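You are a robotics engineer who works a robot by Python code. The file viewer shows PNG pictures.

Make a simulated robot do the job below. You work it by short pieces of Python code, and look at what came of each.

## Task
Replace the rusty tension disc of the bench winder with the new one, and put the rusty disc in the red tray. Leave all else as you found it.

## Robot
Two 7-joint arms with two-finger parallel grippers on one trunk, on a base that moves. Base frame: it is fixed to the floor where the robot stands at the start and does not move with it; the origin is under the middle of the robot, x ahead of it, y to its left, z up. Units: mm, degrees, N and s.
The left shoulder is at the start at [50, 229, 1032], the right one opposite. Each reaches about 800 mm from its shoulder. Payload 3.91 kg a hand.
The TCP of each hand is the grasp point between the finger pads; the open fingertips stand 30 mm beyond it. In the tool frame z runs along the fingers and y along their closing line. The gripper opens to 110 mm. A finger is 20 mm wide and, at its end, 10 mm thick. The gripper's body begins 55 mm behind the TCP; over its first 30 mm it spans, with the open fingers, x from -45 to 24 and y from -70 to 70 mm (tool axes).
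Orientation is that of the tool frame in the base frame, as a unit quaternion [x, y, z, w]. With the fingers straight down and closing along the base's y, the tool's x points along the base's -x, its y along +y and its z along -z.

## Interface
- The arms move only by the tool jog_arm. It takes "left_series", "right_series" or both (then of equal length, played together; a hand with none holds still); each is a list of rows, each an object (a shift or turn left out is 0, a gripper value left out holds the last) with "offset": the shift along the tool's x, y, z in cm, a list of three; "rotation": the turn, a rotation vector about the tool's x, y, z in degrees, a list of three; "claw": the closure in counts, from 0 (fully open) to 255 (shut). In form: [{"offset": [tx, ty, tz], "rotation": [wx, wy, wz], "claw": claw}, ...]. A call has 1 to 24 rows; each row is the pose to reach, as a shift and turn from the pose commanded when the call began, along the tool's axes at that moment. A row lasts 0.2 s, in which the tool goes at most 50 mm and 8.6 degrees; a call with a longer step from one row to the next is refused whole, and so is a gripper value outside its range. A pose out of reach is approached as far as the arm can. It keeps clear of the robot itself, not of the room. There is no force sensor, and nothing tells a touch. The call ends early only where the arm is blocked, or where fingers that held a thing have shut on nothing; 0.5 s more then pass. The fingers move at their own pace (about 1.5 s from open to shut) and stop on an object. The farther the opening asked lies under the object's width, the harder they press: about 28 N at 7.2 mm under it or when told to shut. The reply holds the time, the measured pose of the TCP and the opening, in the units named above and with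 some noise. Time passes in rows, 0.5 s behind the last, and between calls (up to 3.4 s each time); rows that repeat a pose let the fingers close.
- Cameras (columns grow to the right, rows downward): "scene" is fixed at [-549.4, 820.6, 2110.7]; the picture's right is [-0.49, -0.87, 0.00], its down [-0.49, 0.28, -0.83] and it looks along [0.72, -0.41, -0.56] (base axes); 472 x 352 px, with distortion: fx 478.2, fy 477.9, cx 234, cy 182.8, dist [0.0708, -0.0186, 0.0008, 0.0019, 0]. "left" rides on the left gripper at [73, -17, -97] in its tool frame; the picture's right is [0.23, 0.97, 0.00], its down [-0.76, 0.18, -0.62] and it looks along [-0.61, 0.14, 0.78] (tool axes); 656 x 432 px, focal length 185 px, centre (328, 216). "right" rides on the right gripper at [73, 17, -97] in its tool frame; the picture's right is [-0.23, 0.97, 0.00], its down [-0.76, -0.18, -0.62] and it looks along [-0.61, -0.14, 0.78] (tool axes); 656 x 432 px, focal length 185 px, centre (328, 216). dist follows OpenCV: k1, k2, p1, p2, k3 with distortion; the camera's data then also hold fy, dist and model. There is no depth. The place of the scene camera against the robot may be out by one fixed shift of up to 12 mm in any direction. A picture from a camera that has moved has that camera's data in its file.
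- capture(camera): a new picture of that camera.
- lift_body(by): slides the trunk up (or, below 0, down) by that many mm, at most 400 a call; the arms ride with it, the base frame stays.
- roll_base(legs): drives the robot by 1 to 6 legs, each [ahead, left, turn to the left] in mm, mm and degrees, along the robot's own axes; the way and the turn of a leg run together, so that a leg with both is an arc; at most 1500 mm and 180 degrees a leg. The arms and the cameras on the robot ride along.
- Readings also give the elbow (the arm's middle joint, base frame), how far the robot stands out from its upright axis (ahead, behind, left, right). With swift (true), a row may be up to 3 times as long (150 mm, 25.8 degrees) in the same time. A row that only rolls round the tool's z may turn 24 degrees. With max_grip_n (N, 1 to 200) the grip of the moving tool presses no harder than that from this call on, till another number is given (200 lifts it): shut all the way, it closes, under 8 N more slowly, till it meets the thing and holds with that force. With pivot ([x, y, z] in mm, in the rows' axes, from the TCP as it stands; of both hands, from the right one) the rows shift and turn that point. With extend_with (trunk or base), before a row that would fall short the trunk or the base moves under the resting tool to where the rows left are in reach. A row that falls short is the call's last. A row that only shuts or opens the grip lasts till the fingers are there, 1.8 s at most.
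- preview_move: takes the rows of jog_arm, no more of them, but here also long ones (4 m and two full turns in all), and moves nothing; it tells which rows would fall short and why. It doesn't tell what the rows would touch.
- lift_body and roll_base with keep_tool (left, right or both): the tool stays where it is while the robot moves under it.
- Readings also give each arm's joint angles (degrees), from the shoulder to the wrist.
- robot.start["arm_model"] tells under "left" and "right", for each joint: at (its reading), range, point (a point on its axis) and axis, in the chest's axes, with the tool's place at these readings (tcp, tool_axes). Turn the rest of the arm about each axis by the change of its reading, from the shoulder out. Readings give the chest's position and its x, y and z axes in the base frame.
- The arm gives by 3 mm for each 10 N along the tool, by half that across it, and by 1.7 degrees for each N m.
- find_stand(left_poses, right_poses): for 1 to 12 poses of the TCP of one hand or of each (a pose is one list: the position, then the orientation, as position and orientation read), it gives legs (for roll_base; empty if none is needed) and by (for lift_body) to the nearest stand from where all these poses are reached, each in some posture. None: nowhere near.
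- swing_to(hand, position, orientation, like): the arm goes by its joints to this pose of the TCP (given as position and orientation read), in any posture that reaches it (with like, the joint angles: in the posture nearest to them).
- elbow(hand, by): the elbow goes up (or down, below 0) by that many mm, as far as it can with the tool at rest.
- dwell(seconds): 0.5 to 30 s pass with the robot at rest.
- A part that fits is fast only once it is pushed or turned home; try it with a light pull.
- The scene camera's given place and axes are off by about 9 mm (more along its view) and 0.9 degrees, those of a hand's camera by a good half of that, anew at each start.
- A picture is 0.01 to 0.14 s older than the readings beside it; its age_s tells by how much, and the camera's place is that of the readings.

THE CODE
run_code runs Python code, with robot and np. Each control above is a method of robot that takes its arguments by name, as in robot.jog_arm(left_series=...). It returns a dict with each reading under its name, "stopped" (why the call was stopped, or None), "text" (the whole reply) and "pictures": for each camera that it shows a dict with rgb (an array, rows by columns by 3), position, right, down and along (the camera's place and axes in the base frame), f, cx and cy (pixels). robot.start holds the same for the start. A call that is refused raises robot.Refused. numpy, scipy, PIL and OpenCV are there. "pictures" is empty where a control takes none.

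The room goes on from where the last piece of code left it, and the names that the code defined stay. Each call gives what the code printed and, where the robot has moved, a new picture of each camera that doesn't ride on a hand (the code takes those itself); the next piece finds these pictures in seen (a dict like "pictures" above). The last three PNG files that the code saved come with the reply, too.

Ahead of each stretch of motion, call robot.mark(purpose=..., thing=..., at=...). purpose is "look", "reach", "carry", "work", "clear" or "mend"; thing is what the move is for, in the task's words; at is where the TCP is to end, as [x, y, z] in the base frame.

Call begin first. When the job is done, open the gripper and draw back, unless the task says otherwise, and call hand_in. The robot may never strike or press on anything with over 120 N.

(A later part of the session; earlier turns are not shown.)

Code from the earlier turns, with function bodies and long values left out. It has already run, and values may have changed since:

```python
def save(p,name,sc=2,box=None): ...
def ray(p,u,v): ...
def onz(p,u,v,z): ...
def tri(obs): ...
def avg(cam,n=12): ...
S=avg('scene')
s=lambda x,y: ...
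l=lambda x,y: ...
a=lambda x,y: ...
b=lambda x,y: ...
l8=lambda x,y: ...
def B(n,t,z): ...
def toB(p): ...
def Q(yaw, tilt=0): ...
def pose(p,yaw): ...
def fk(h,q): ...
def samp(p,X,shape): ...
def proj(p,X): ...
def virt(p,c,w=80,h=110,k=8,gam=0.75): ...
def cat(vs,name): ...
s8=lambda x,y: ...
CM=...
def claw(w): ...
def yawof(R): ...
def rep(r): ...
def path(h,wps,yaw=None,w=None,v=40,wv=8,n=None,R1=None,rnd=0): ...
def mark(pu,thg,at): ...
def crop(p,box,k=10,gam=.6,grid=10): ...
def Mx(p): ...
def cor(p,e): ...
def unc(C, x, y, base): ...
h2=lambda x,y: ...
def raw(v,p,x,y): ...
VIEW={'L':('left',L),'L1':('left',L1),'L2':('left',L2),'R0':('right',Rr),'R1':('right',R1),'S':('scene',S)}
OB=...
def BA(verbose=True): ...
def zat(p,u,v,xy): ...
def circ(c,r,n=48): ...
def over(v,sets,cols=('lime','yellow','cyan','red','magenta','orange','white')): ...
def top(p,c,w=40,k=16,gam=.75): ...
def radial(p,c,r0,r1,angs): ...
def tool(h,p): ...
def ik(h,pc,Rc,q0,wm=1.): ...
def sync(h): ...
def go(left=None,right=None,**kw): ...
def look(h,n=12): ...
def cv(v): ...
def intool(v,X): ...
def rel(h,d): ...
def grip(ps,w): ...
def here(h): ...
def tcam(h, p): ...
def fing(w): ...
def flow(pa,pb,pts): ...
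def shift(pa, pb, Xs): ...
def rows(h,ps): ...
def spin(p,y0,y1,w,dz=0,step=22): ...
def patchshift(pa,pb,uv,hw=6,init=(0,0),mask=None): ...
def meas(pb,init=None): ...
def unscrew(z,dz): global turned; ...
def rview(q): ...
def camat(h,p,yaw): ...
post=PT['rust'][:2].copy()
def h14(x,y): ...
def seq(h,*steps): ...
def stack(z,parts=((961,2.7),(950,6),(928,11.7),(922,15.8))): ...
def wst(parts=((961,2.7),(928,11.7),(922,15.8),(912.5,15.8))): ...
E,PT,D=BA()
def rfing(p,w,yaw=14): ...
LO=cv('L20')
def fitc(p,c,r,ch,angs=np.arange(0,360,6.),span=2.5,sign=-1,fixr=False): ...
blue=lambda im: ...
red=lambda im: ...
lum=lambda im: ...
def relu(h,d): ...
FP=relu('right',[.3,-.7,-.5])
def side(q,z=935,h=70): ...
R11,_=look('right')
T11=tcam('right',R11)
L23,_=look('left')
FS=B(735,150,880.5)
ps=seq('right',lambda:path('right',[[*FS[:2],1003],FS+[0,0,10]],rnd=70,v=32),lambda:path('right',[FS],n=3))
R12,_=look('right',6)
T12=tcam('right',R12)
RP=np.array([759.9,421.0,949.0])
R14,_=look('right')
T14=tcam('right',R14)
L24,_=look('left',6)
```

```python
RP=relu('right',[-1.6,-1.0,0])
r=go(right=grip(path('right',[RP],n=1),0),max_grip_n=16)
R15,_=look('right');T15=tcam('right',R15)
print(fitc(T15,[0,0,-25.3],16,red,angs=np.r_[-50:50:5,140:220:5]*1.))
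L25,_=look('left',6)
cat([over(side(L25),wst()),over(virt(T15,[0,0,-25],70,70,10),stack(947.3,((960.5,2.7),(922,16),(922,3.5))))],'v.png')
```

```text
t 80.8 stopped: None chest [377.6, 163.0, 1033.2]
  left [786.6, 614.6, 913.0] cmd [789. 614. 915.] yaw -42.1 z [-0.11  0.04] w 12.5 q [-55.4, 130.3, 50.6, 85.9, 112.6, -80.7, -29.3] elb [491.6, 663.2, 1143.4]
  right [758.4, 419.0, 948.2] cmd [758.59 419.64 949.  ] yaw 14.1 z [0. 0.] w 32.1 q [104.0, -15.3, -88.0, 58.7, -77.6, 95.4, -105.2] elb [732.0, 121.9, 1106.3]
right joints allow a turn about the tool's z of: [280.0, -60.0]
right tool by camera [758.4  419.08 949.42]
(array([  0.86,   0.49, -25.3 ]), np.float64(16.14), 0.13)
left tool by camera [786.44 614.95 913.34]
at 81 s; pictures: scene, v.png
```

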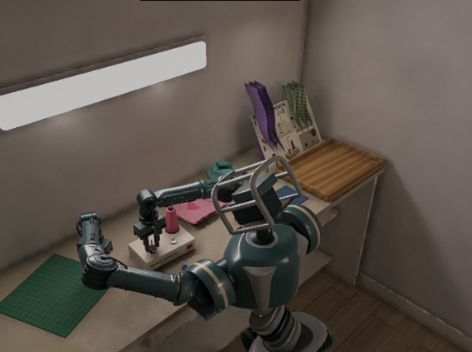

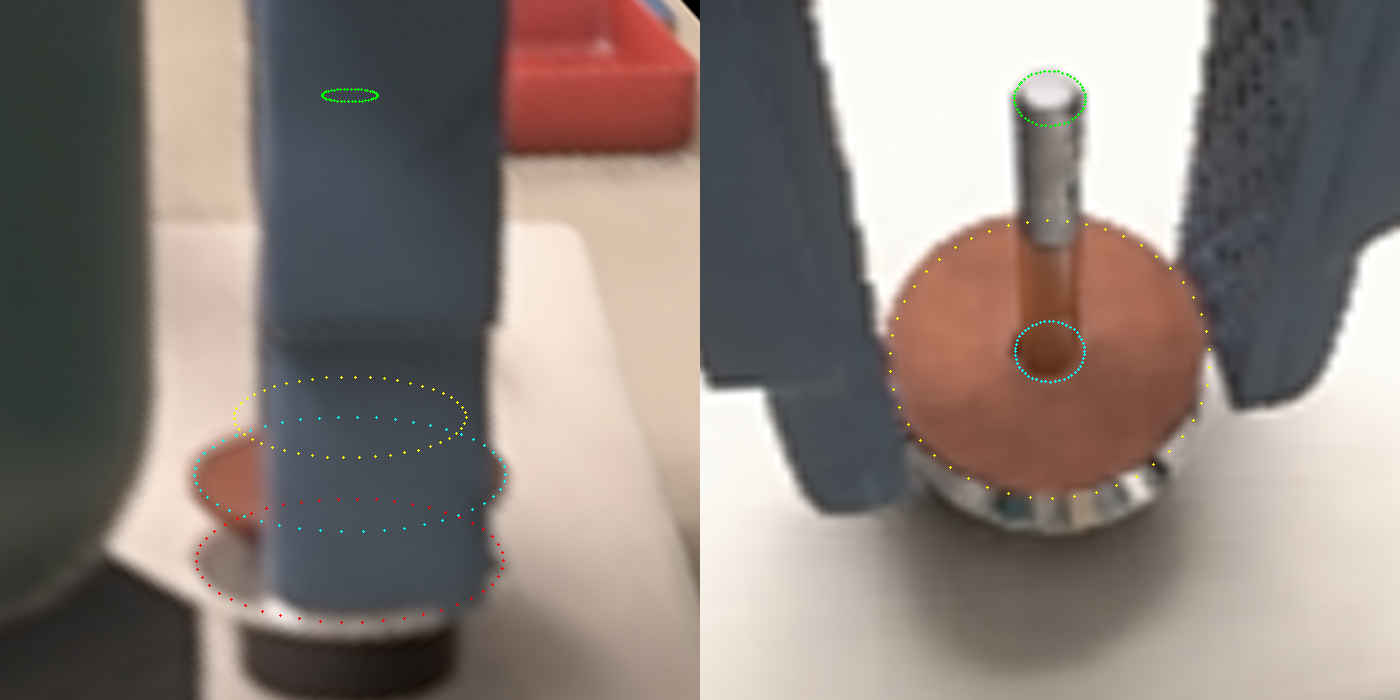

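```python
mark('carry','rusty tension disc',[798,-32,888])
r=go(right=path('right',[RP+[.5,0,52]],v=8))
R16,R16c=look('right');T16=tcam('right',R16)
print(fitc(T16,[0,0,-25.3],16,red,angs=np.r_[-50:50:5,140:220:5]*1.))
L26,_=look('left')
cat([side(L26,950,90),over(virt(T16,[0,0,-35],70,90,10),stack(1000,((960.5,2.7),(912.5,16)))+stack(947.3,((922,16),(922,3.5))))],'v.png')
R3c=cv('R3');Lc=cv('L');Sc=cor(S,E['scene']);R1c=cv('R1')
cat([top(q,[798,-32,877],200,3.5) for q in (R3c,R1c)],'t.png')
```

```text
t 82.7 stopped: None chest [377.6, 163.0, 1033.2]
  left [786.6, 614.6, 913.0] cmd [789. 614. 915.] yaw -42.1 z [-0.11  0.04] w 12.5 q [-55.5, 130.3, 50.6, 85.9, 112.6, -80.7, -29.3] elb [491.6, 663.2, 1143.4]
  right [758.2, 416.4, 1003.1] cmd [ 759.09  419.64 1001.  ] yaw 14.1 z [-0.01  0.11] w 32.1 q [109.1, -16.6, -84.5, 53.5, -75.1, 100.6, -107.7] elb [720.7, 125.2, 1129.8]
right joints allow a turn about the tool's z of: [290.0, -60.0]
right tool by camera [ 759.62  417.8  1000.56]
(array([  1.11,   0.39, -25.3 ]), np.float64(16.04), 0.12)
left tool by camera [786.44 614.95 913.34]
at 83 s; pictures: scene, v.png, t.png
```

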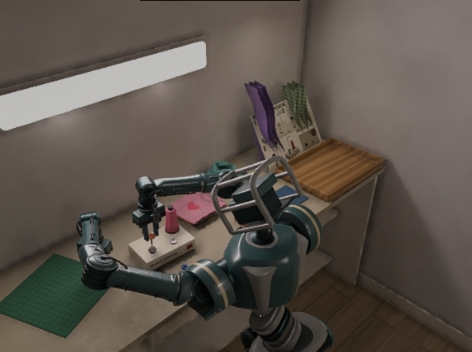

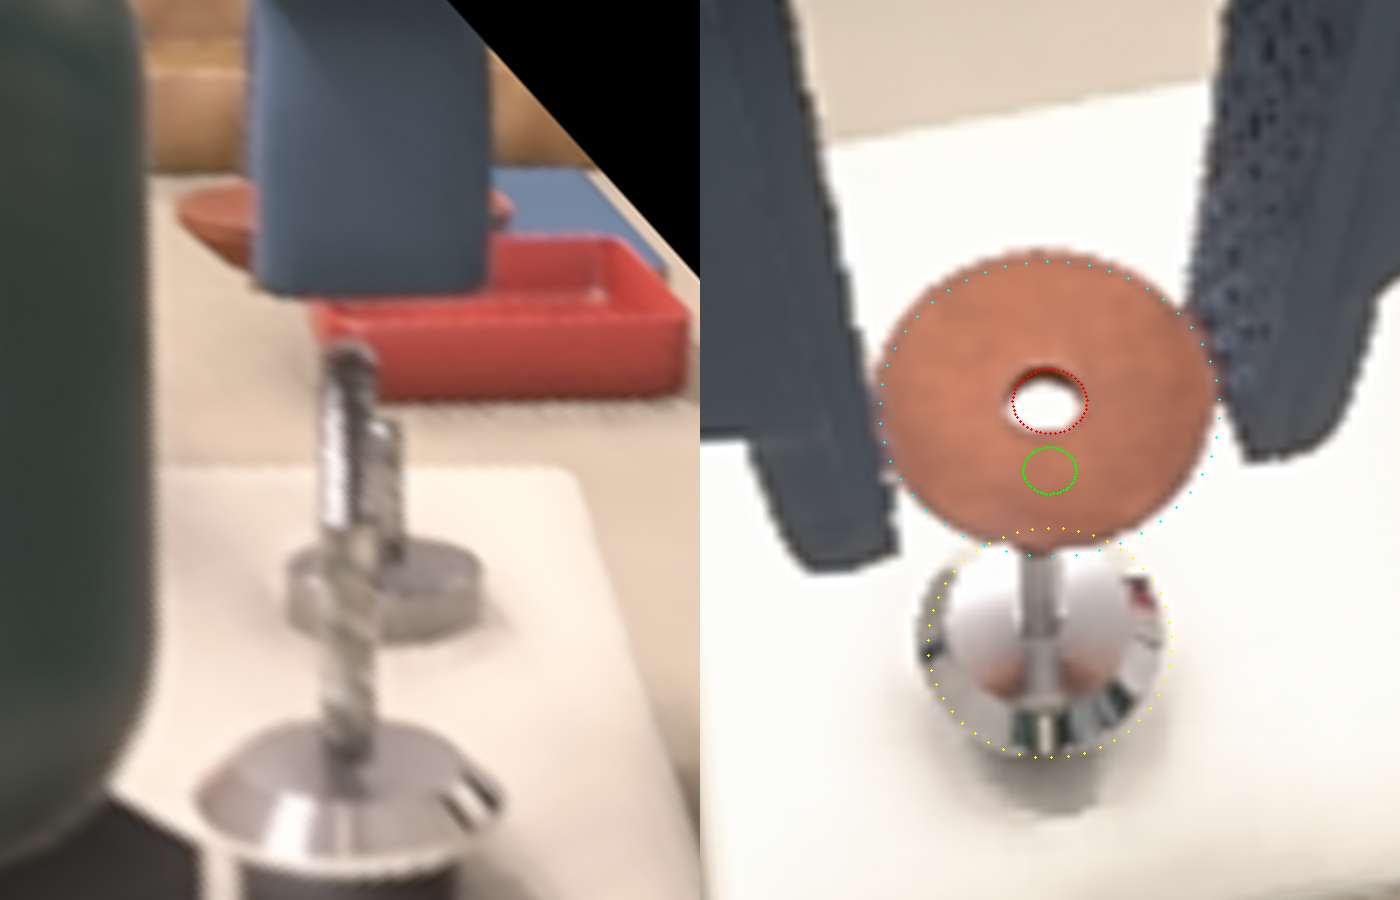

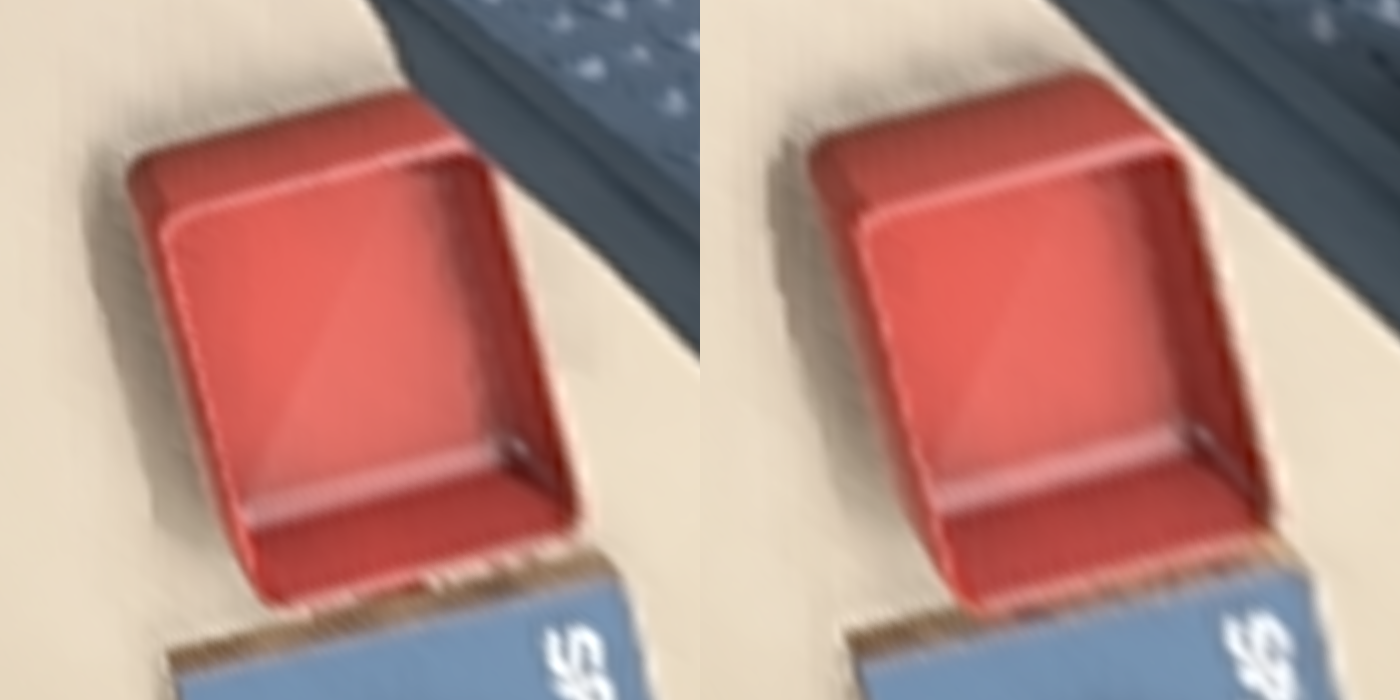

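```python
TS=np.array([803.5,-38,883.0])
r=go(right=seq('right',lambda:path('right',[B(790,100,1005),[*TS[:2],975],TS+[0,0,12]],rnd=70,v=42),lambda:path('right',[TS],n=3)))
R17,R17c=look('right');T17=tcam('right',R17);save(R17,'r.png')
cat([over(virt(T17,[0,0,-30],70,70,10),stack(947.3,((922,16),(922,3.5)))),virt(R17c,PT['new'],70,70,10)],'v.png')
```

```text
t 86.5 stopped: None chest [377.3, 163.1, 1033.3]
  left [786.4, 614.6, 913.2] cmd [789. 614. 915.] yaw -42.1 z [0. 0.] w 12.4 q [-55.4, 130.3, 50.6, 85.9, 112.5, -80.7, -29.3] elb [491.6, 663.2, 1143.4]
  right [804.5, -39.8, 884.3] cmd [803.5 -38.  883. ] yaw 14.1 z [0.23 0.03] w 32.1 q [92.6, 72.9, -84.7, 123.2, -85.2, 96.0, -129.5] elb [658.2, -300.0, 1042.0]
right joints allow a turn about the tool's z of: [300.0, -40.0]
right tool by camera [804.25 -40.78 885.17]
at 87 s; pictures: scene, r.png, v.png
```

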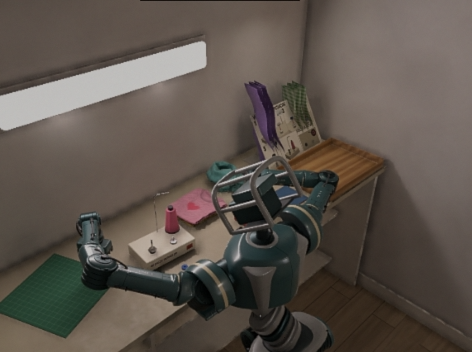

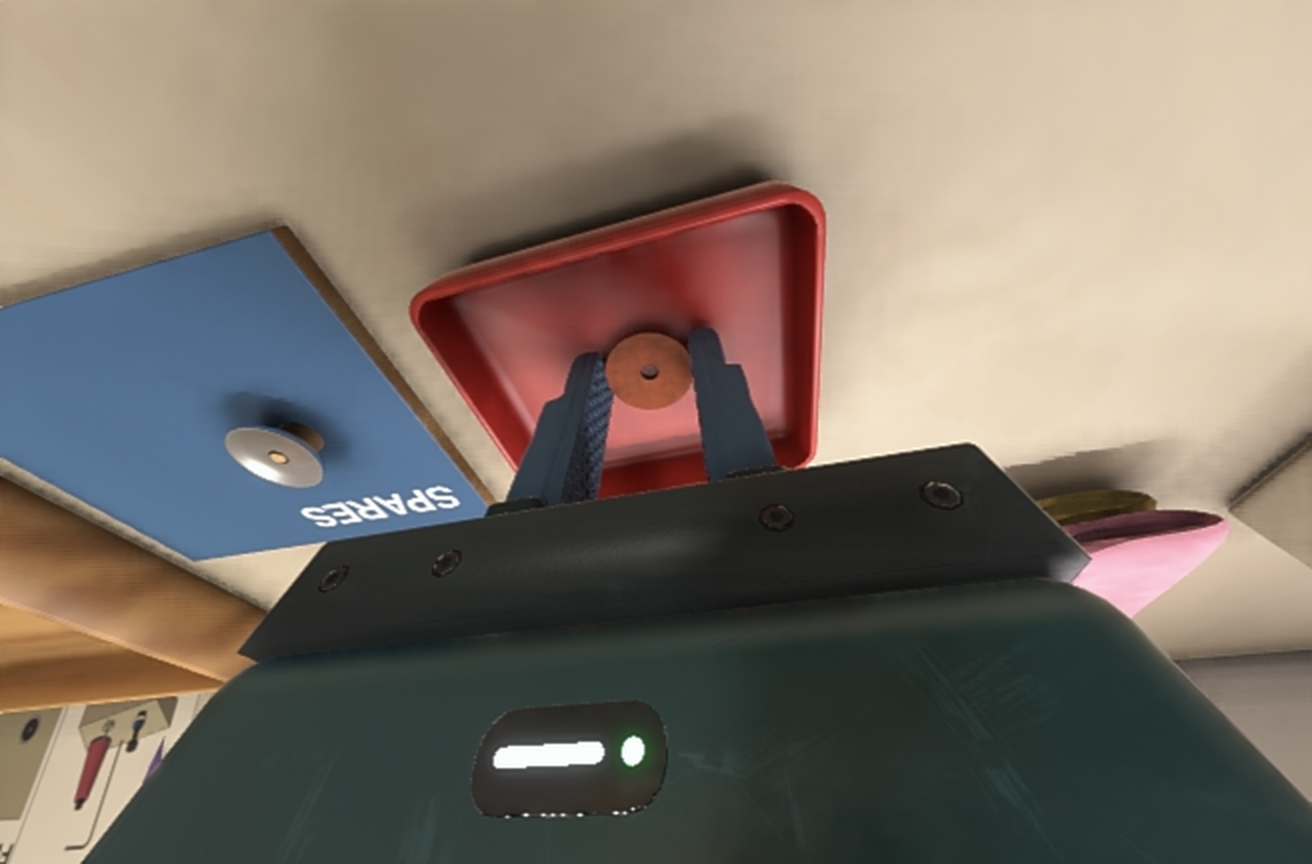

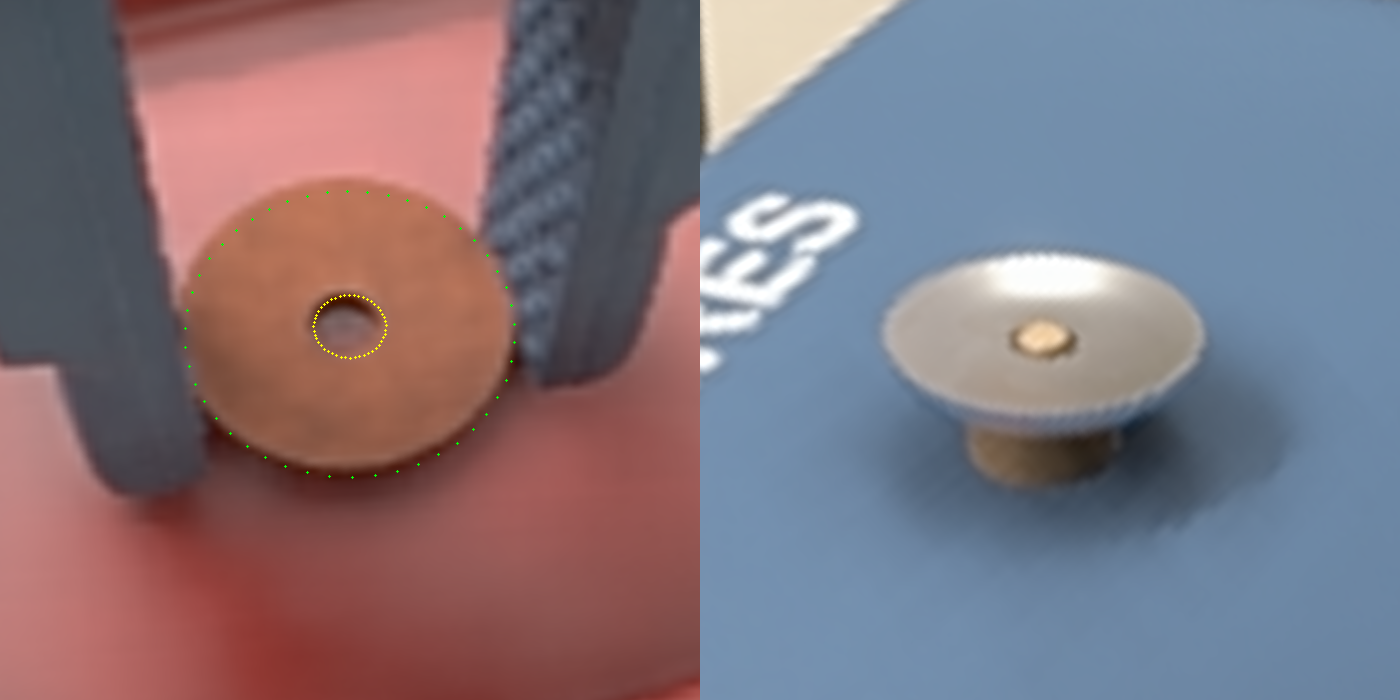

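```python
W17=virt(R17c,PT['new'],70,70,10)
VIEW['R17']=('right',R17);OB['new']['R17']=raw(W17,R17c,344,330);OB['m1']['R17']=h2(271,230);OB['m3']['R17']=h2(195,560)
E,PT,D=BA(False);print(PT['new'],PT['m1'],PT['m3'],E)
mark('clear','rusty tension disc',TS+[0,0,50])
r=go(right=[(TS+[0,0,1],Q(14),255),(TS+[0,0,1],Q(14),claw(46))])
NP=PT['new']+[0,1.5,25.5]
mark('reach','new tension disc',NP)
r=go(right=path('right',[[*TS[:2],945],[*NP[:2],945],NP+[0,0,12]],rnd=30,v=32))
R18,R18c=look('right');T18=tcam('right',R18);save(R18,'r.png')
nb=lambda im:-blue(im)
for z in(-35,-37.5,-40):print(fitc(T18,[0,0,z],16,nb,span=4))
cat([over(virt(T18,[0,0,-30],70,70,10),stack(37.5,((0,16),(0,3.5))))],'v.png')
```

```text
[ 837.98 -186.66  874.76] [ 760.41 -152.51  856.83] [ 941.   -312.62  858.88] {'left': array([ 0.67, -0.36, -6.94, -0.2 ,  0.02,  0.16]), 'right': array([ 3.37,  2.3 ,  5.19, -1.11, -0.01, -0.22]), 'scene': array([-1.23,  2.17, -7.78,  0.13,  0.19, -0.55])}
t 87.3 stopped: None chest [377.5, 163.1, 1033.1]
  left [786.5, 614.6, 912.9] cmd [789. 614. 915.] yaw -42.1 z [-0.11  0.04] w 12.4 q [-55.4, 130.3, 50.6, 85.9, 112.6, -80.7, -29.3] elb [489.7, 664.6, 1145.2]
  right [804.6, -40.0, 883.0] cmd [803.5 -38.  884. ] yaw 14.1 z [0.23 0.03] w 45.8 q [92.6, 72.9, -84.7, 123.3, -85.3, 95.9, -129.5] elb [658.4, -300.6, 1038.6]
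right joints allow a turn about the tool's z of: [300.0, -40.0]
t 89.5 stopped: None chest [377.6, 163.0, 1033.1]
  left [786.6, 614.6, 913.0] cmd [789. 614. 915.] yaw -42.1 z [-0.11  0.04] w 12.4 q [-55.4, 130.3, 50.6, 85.9, 112.6, -80.8, -29.3] elb [491.3, 660.1, 1147.1]
  right [836.1, -185.3, 908.1] cmd [ 837.98 -185.16  912.26] yaw 14.1 z [0.23 0.03] w 45.7 q [91.7, 88.2, -79.7, 108.9, -86.1, 101.1, -159.1] elb [584.9, -337.9, 1038.3]
right joints allow a turn about the tool's z of: [330.0, -10.0]
right tool by camera [ 837.43 -185.43  907.5 ]
(array([  1.57,  -4.15, -35.  ]), np.float64(16.62), 0.16)
(array([  2.85,  -4.61, -37.5 ]), np.float64(16.96), 0.16)
(array([  4.26,  -4.97, -40.  ]), np.float64(17.2), 0.18)
at 90 s; pictures: scene, r.png, v.png
```

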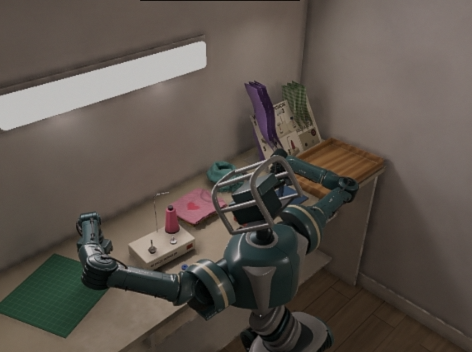

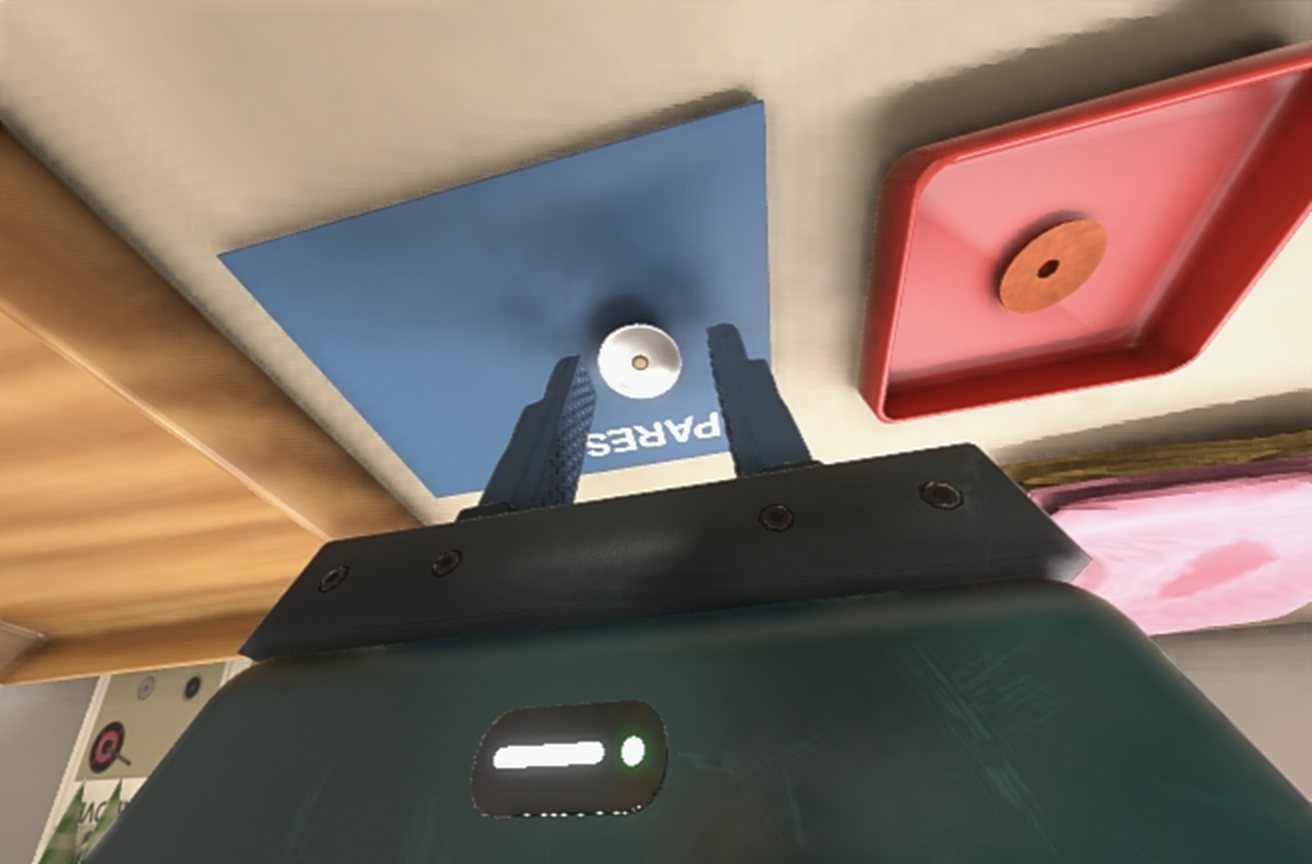

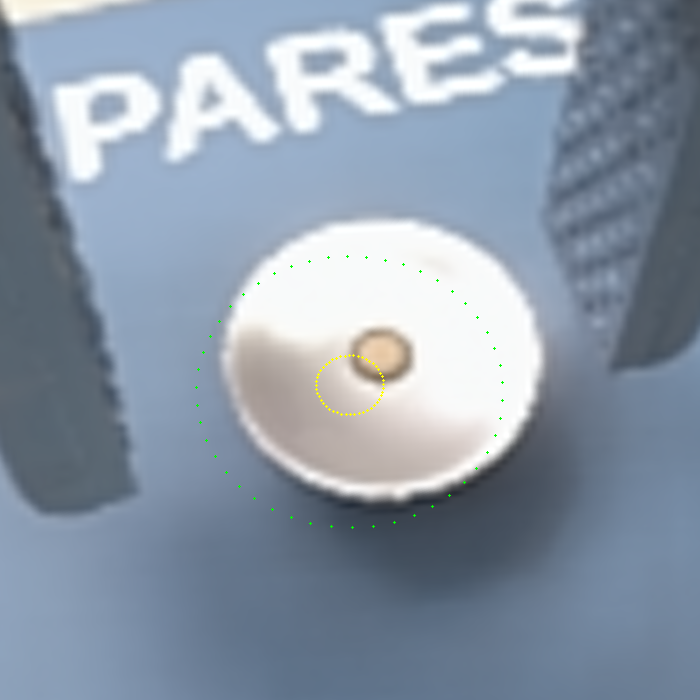

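```python
r=go(right=path('right',[relu('right',[.3,-3.8,-7.5])],n=3))
R19,R19c=look('right');T19=tcam('right',R19)
for z in(-23,-25.3,-28):print(fitc(T19,[0,0,z],16,nb,span=3))
cat([over(virt(T19,[0,0,-30],70,70,10),stack(25.3,((0,16),(0,3.5))))],'v.png')
```

```text
t 90.4 stopped: None chest [377.6, 163.0, 1033.1]
  left [786.6, 614.5, 913.0] cmd [789. 614. 915.] yaw -42.1 z [-0.11  0.04] w 12.4 q [-55.4, 130.3, 50.6, 85.9, 112.6, -80.7, -29.3] elb [491.3, 660.1, 1147.1]
  right [839.4, -189.8, 904.0] cmd [ 839.19 -188.78  904.76] yaw 14.1 z [0.23 0.03] w 45.7 q [91.1, 88.4, -80.0, 108.3, -86.5, 100.3, -159.9] elb [583.8, -339.5, 1039.4]
right joints allow a turn about the tool's z of: [330.0, -10.0]
right tool by camera [ 839.12 -190.01  903.82]
(array([ -3.28,   0.99, -23.  ]), np.float64(15.61), 0.23)
(array([ -1.86,   0.68, -25.3 ]), np.float64(15.82), 0.2)
(array([ -0.42,   0.22, -28.  ]), np.float64(16.2), 0.23)
at 90 s; pictures: scene, v.png
```

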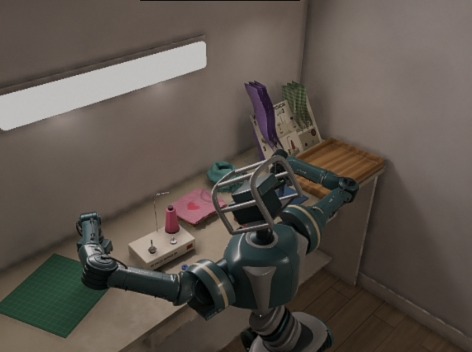

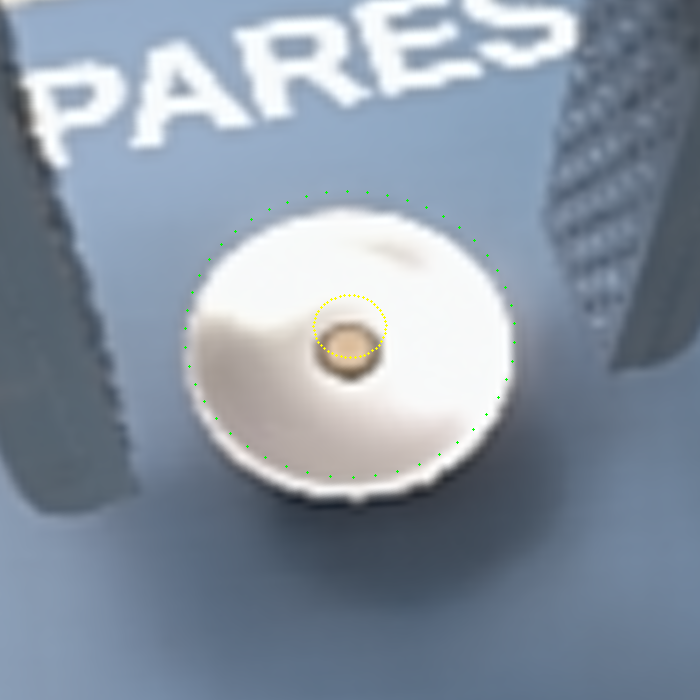

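```python
NP=relu('right',[0,0,-4])
r=go(right=grip(path('right',[NP],n=2),0),max_grip_n=16)
R20,R20c=look('right');T20=tcam('right',R20);AN=np.r_[-50:50:5,140:220:5]*1.
for z in(-23,-25.3):print(fitc(T20,[0,0,z],16,lum,angs=AN,span=3))
cat([over(virt(T20,[0,0,-30],70,70,10),stack(25.3,((0,16),(0,3.5))))],'v.png')
```

```text
t 92.2 stopped: None chest [377.6, 163.0, 1033.1]
  left [786.6, 614.6, 913.0] cmd [789. 614. 915.] yaw -42.1 z [-0.11  0.04] w 12.4 q [-55.4, 130.3, 50.6, 85.9, 112.6, -80.7, -29.3] elb [491.3, 660.1, 1147.1]
  right [840.4, -190.8, 898.5] cmd [ 839.19 -188.78  900.76] yaw 14.1 z [0.23 0.03] w 32.0 q [90.6, 88.4, -80.3, 108.4, -86.8, 99.6, -159.8] elb [584.8, -339.3, 1036.4]
right joints allow a turn about the tool's z of: [330.0, -10.0]
right tool by camera [ 838.67 -188.54  899.03]
(array([ -1.45,   0.98, -23.  ]), np.float64(16.01), 0.07)
(array([ -0.17,   0.62, -25.3 ]), np.float64(16.32), 0.07)
at 92 s; pictures: scene, v.png
```

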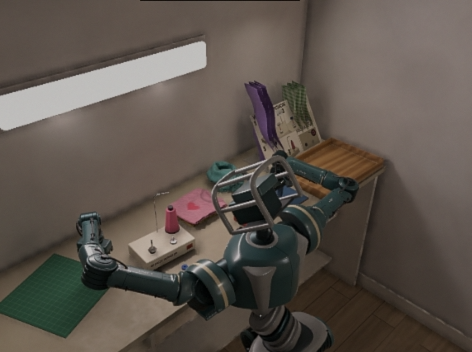

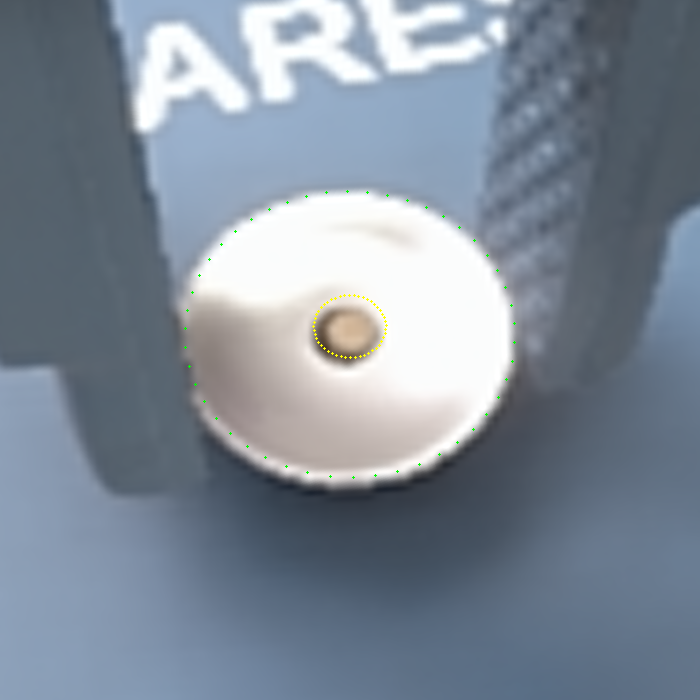

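```python
mark('carry','new tension disc',[*post,947.5])
AP=np.array([759.5,420.3,999.])
r=go(right=seq('right',lambda:path('right',[NP+[0,0,14]],n=2),lambda:path('right',[[*NP[:2],980],B(790,100,1015),[*AP[:2],1015]],rnd=70,v=42),lambda:path('right',[AP],n=2)))
R21,R21c=look('right');T21=tcam('right',R21)
L27,_=look('left')
cat([side(L27,950,90),over(virt(T21,[0,0,-35],70,90,10,gam=1.5),stack(998,((960.5,2.7),(912.5,16)))+stack(947.3,((922,16),(922,3.5))))],'v.png')
```

```text
t 96.9 stopped: None chest [377.4, 164.3, 1035.0]
  left [786.7, 614.5, 913.2] cmd [789. 614. 915.] yaw -42.1 z [-0.11  0.04] w 12.4 q [-55.5, 130.3, 50.6, 85.9, 112.6, -80.7, -29.3] elb [491.3, 660.1, 1147.1]
  right [759.9, 417.7, 998.7] cmd [759.5 420.3 999. ] yaw 13.9 z [-0.03  0.23] w 32.0 q [110.0, -16.5, -87.0, 53.6, -72.7, 98.9, -108.1] elb [721.7, 124.9, 1133.1]
right joints allow a turn about the tool's z of: [280.0, -60.0]
right tool by camera [760.34 418.37 997.98]
left tool by camera [786.55 614.95 913.55]
at 97 s; pictures: scene, v.png
```

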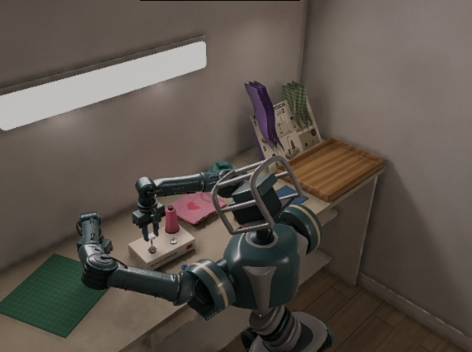

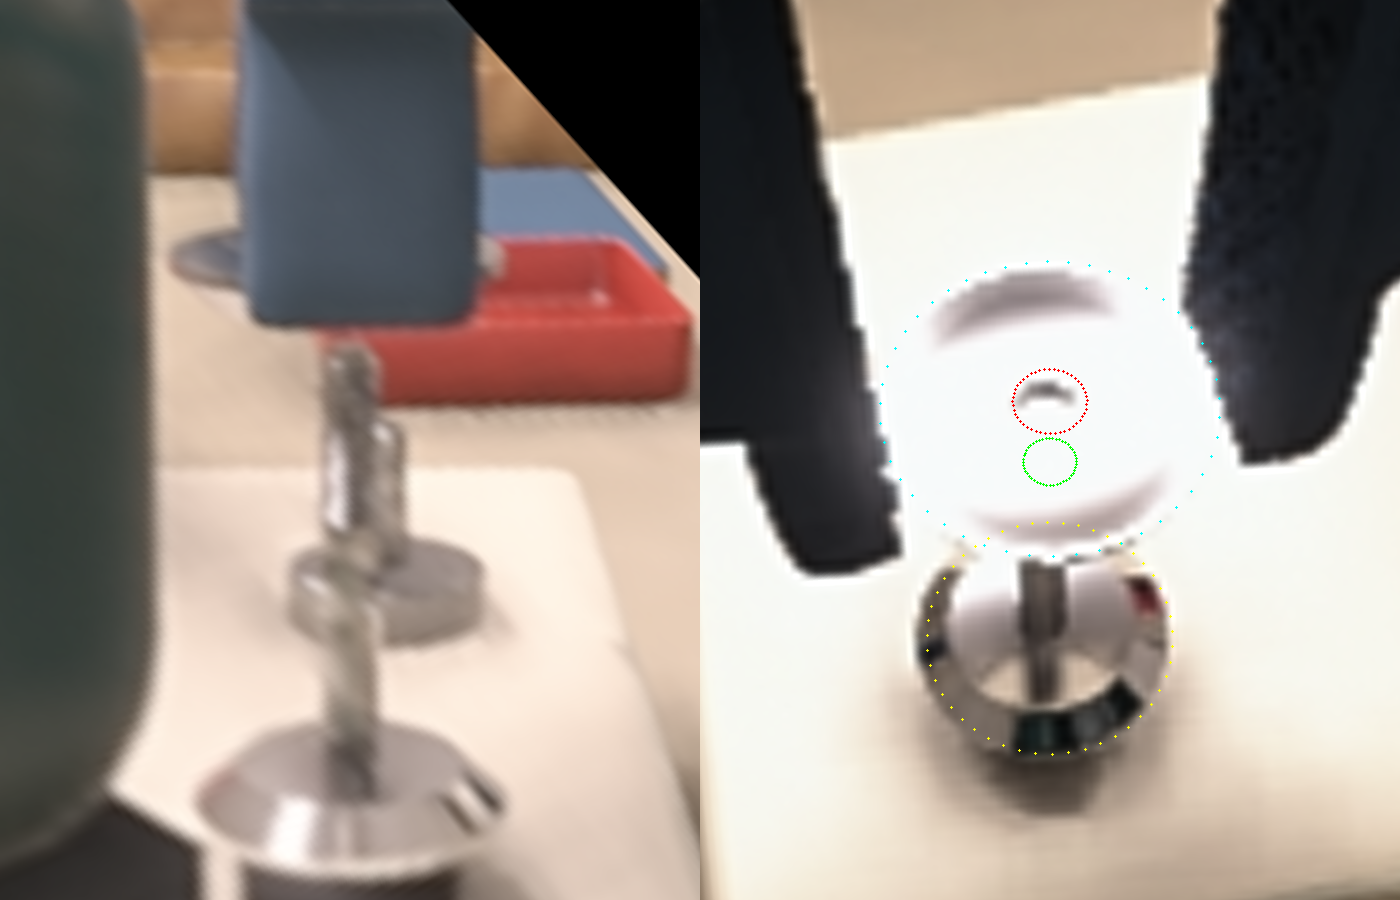

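```python
def two(z=998,zs=950,gam=1.5,held=((922,16),(922,3.5)),hz=947.3):
    q,_=look('right');Tq=tcam('right',q);ql_,_=look('left')
    cat([virt(dict(LO,rgb=ql_['rgb']),[*post,zs],50,64,14),over(virt(Tq,[0,0,-35],50,64,14,gam=gam),stack(z,((960.5,2.7),(912.5,16)))+stack(hz,held))],'v.png');return q,ql_
r=go(right=path('right',[CM['right']['p']+[-1.2,.3,-3.5]],n=2))
R22,L28=two(994.5)
```

```text
t 97.5 stopped: None chest [377.4, 164.3, 1035.0]
  left [786.7, 614.6, 913.1] cmd [789. 614. 915.] yaw -42.1 z [-0.11  0.04] w 12.4 q [-55.5, 130.3, 50.6, 85.9, 112.6, -80.7, -29.3] elb [491.3, 660.1, 1147.1]
  right [759.5, 420.5, 995.0] cmd [758.3 420.6 995.5] yaw 14.0 z [-0.03  0.23] w 32.0 q [109.8, -16.9, -87.2, 53.2, -72.9, 98.7, -108.1] elb [718.7, 124.2, 1132.2]
right joints allow a turn about the tool's z of: [280.0, -60.0]
right tool by camera [760.84 420.48 994.75]
left tool by camera [786.54 614.95 913.54]
at 98 s; pictures: scene, v.png
```

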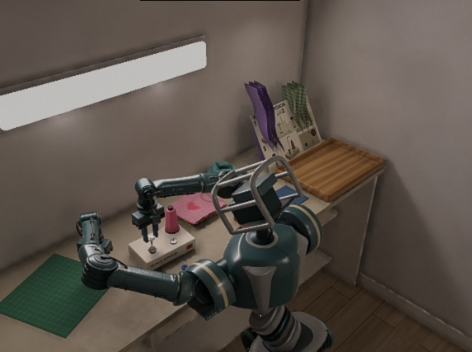

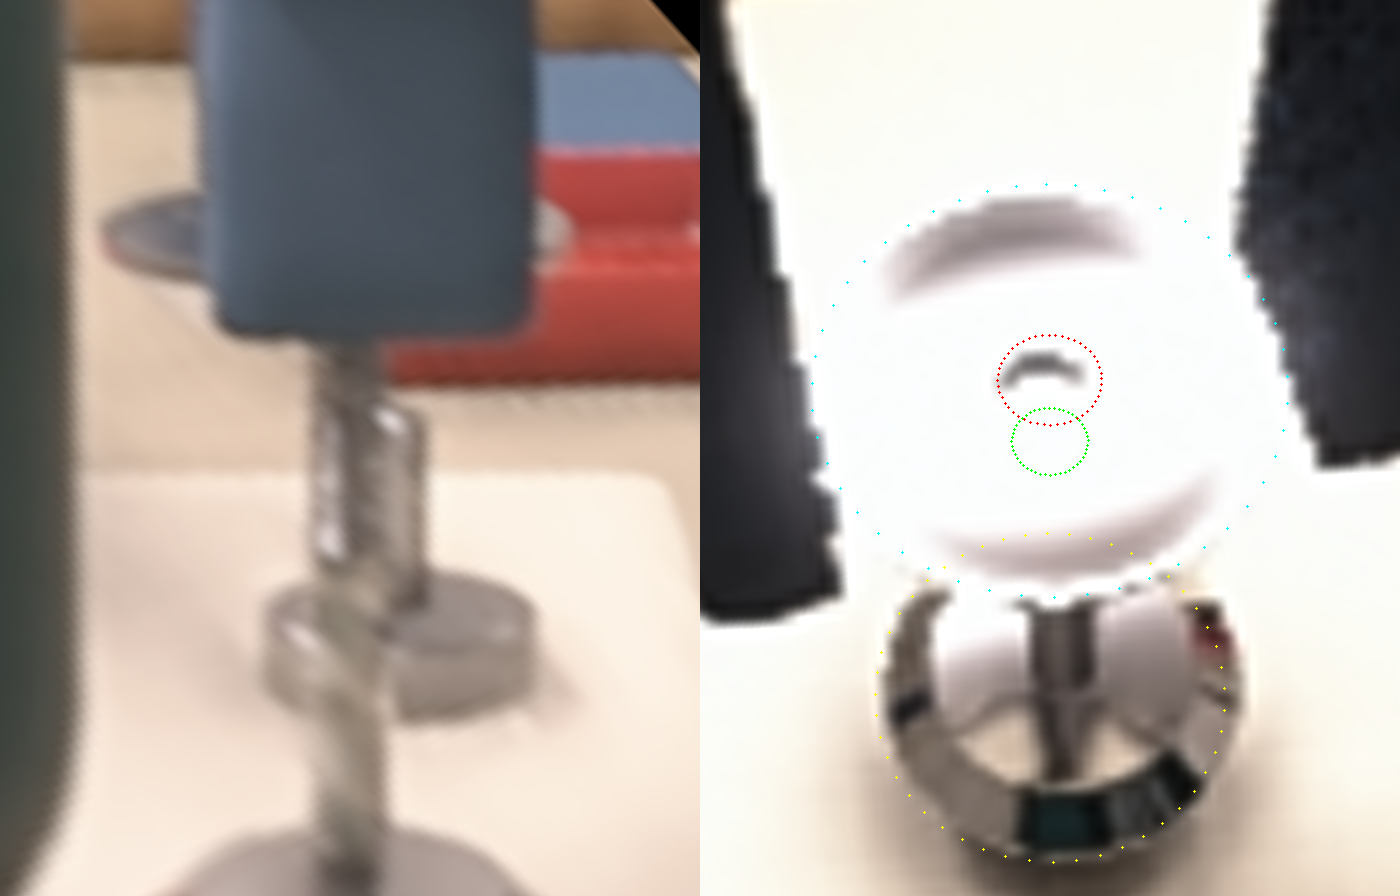

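```python
r=go(right=path('right',[CM['right']['p']+[-.65,-1.3,-.5]],n=1))
R23,L29=two(994)
```

```text
t 98.1 stopped: None chest [377.4, 164.3, 1035.0]
  left [786.8, 614.5, 913.2] cmd [789. 614. 915.] yaw -42.1 z [-0.11  0.04] w 12.4 q [-55.5, 130.3, 50.6, 85.9, 112.6, -80.7, -29.3] elb [491.3, 660.1, 1147.1]
  right [758.1, 418.5, 994.3] cmd [757.65 419.3  995.  ] yaw 13.9 z [-0.03  0.23] w 32.0 q [109.7, -16.3, -87.1, 54.5, -72.8, 98.5, -107.4] elb [724.4, 122.4, 1136.4]
right joints allow a turn about the tool's z of: [280.0, -60.0]
right tool by camera [758.5  418.18 993.84]
left tool by camera [786.55 614.95 913.55]
at 98 s; pictures: scene, v.png
```

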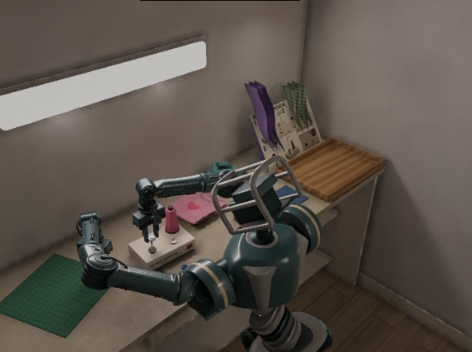

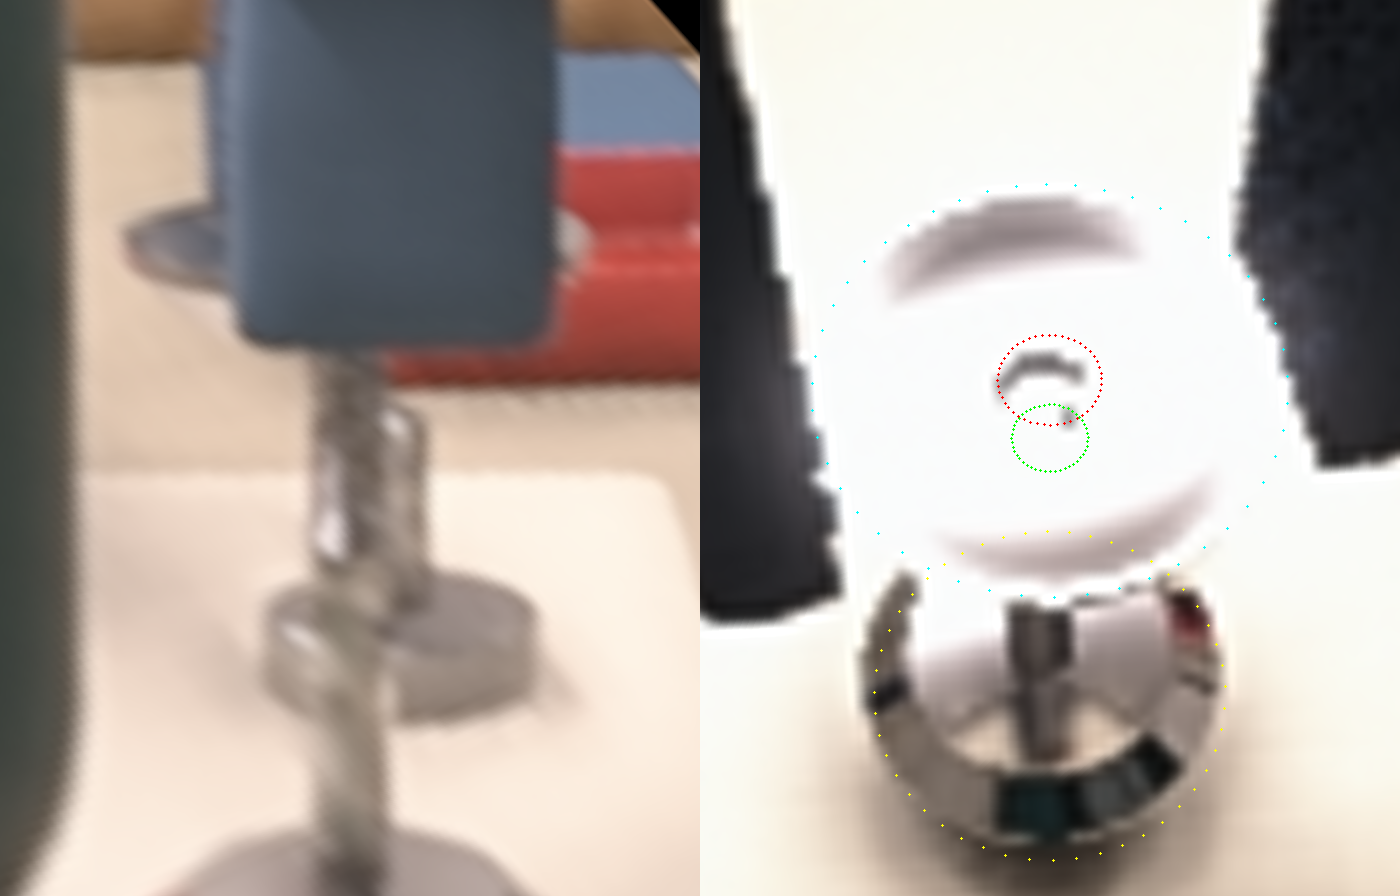

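```python
r=go(right=path('right',[CM['right']['p']+[.3,0,-6]],n=4))
R24,L30=two(988)
```

```text
t 99.3 stopped: None chest [377.4, 164.3, 1035.0]
  left [786.8, 614.5, 913.2] cmd [789. 614. 915.] yaw -42.1 z [-0.11  0.04] w 12.4 q [-55.5, 130.3, 50.6, 85.9, 112.6, -80.7, -29.3] elb [491.3, 660.1, 1147.1]
  right [760.2, 418.9, 988.5] cmd [757.95 419.3  989.  ] yaw 14.0 z [-0.03  0.23] w 31.5 q [109.1, -16.3, -87.5, 54.8, -73.2, 98.0, -107.5] elb [722.7, 122.6, 1130.0]
right joints allow a turn about the tool's z of: [280.0, -60.0]
right tool by camera [758.73 418.85 988.17]
left tool by camera [786.55 614.95 913.55]
at 99 s; pictures: scene, v.png
```

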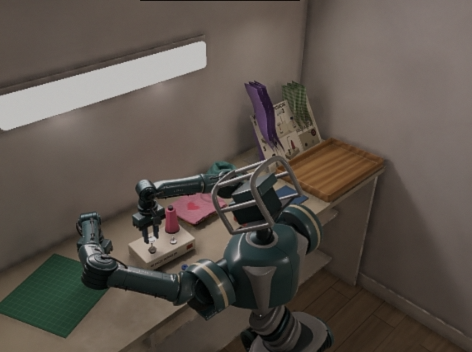

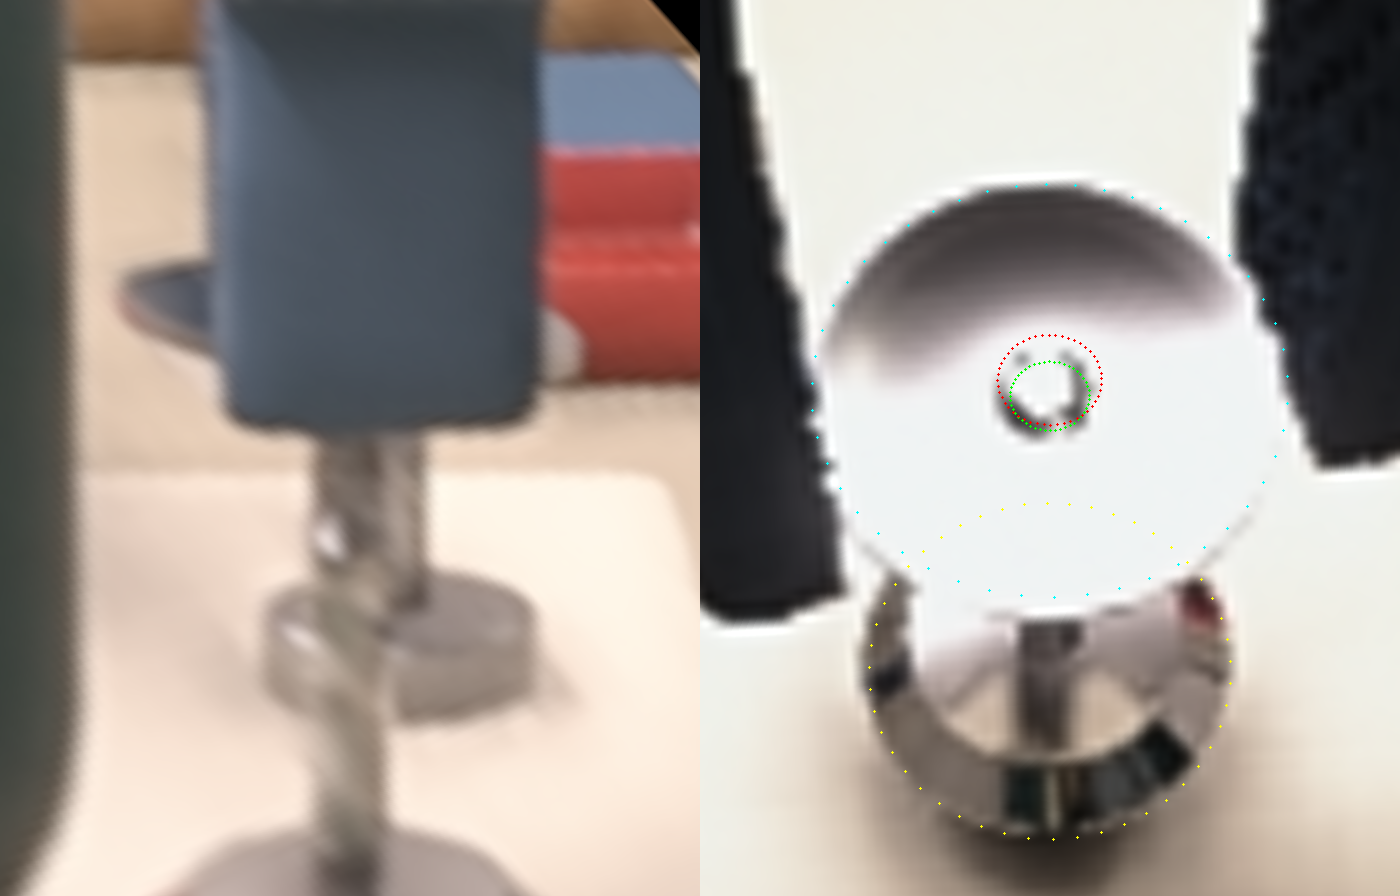

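```python
r=go(right=path('right',[CM['right']['p']+[.2,0,-10]],n=4))
R25,L31=two(978)
```

```text
t 100.5 stopped: None chest [377.5, 164.3, 1035.0]
  left [786.8, 614.6, 913.1] cmd [789. 614. 915.] yaw -42.1 z [-0.11  0.04] w 12.4 q [-55.5, 130.3, 50.6, 85.9, 112.6, -80.7, -29.3] elb [491.3, 660.1, 1147.1]
  right [757.8, 417.9, 978.9] cmd [758.15 419.3  979.  ] yaw 14.0 z [-0.03  0.23] w 31.5 q [108.1, -15.9, -88.1, 56.2, -73.7, 96.9, -106.7] elb [725.9, 121.9, 1124.4]
right joints allow a turn about the tool's z of: [290.0, -60.0]
right tool by camera [758.4  419.22 977.34]
left tool by camera [786.64 614.95 913.44]
at 101 s; pictures: scene, v.png
```

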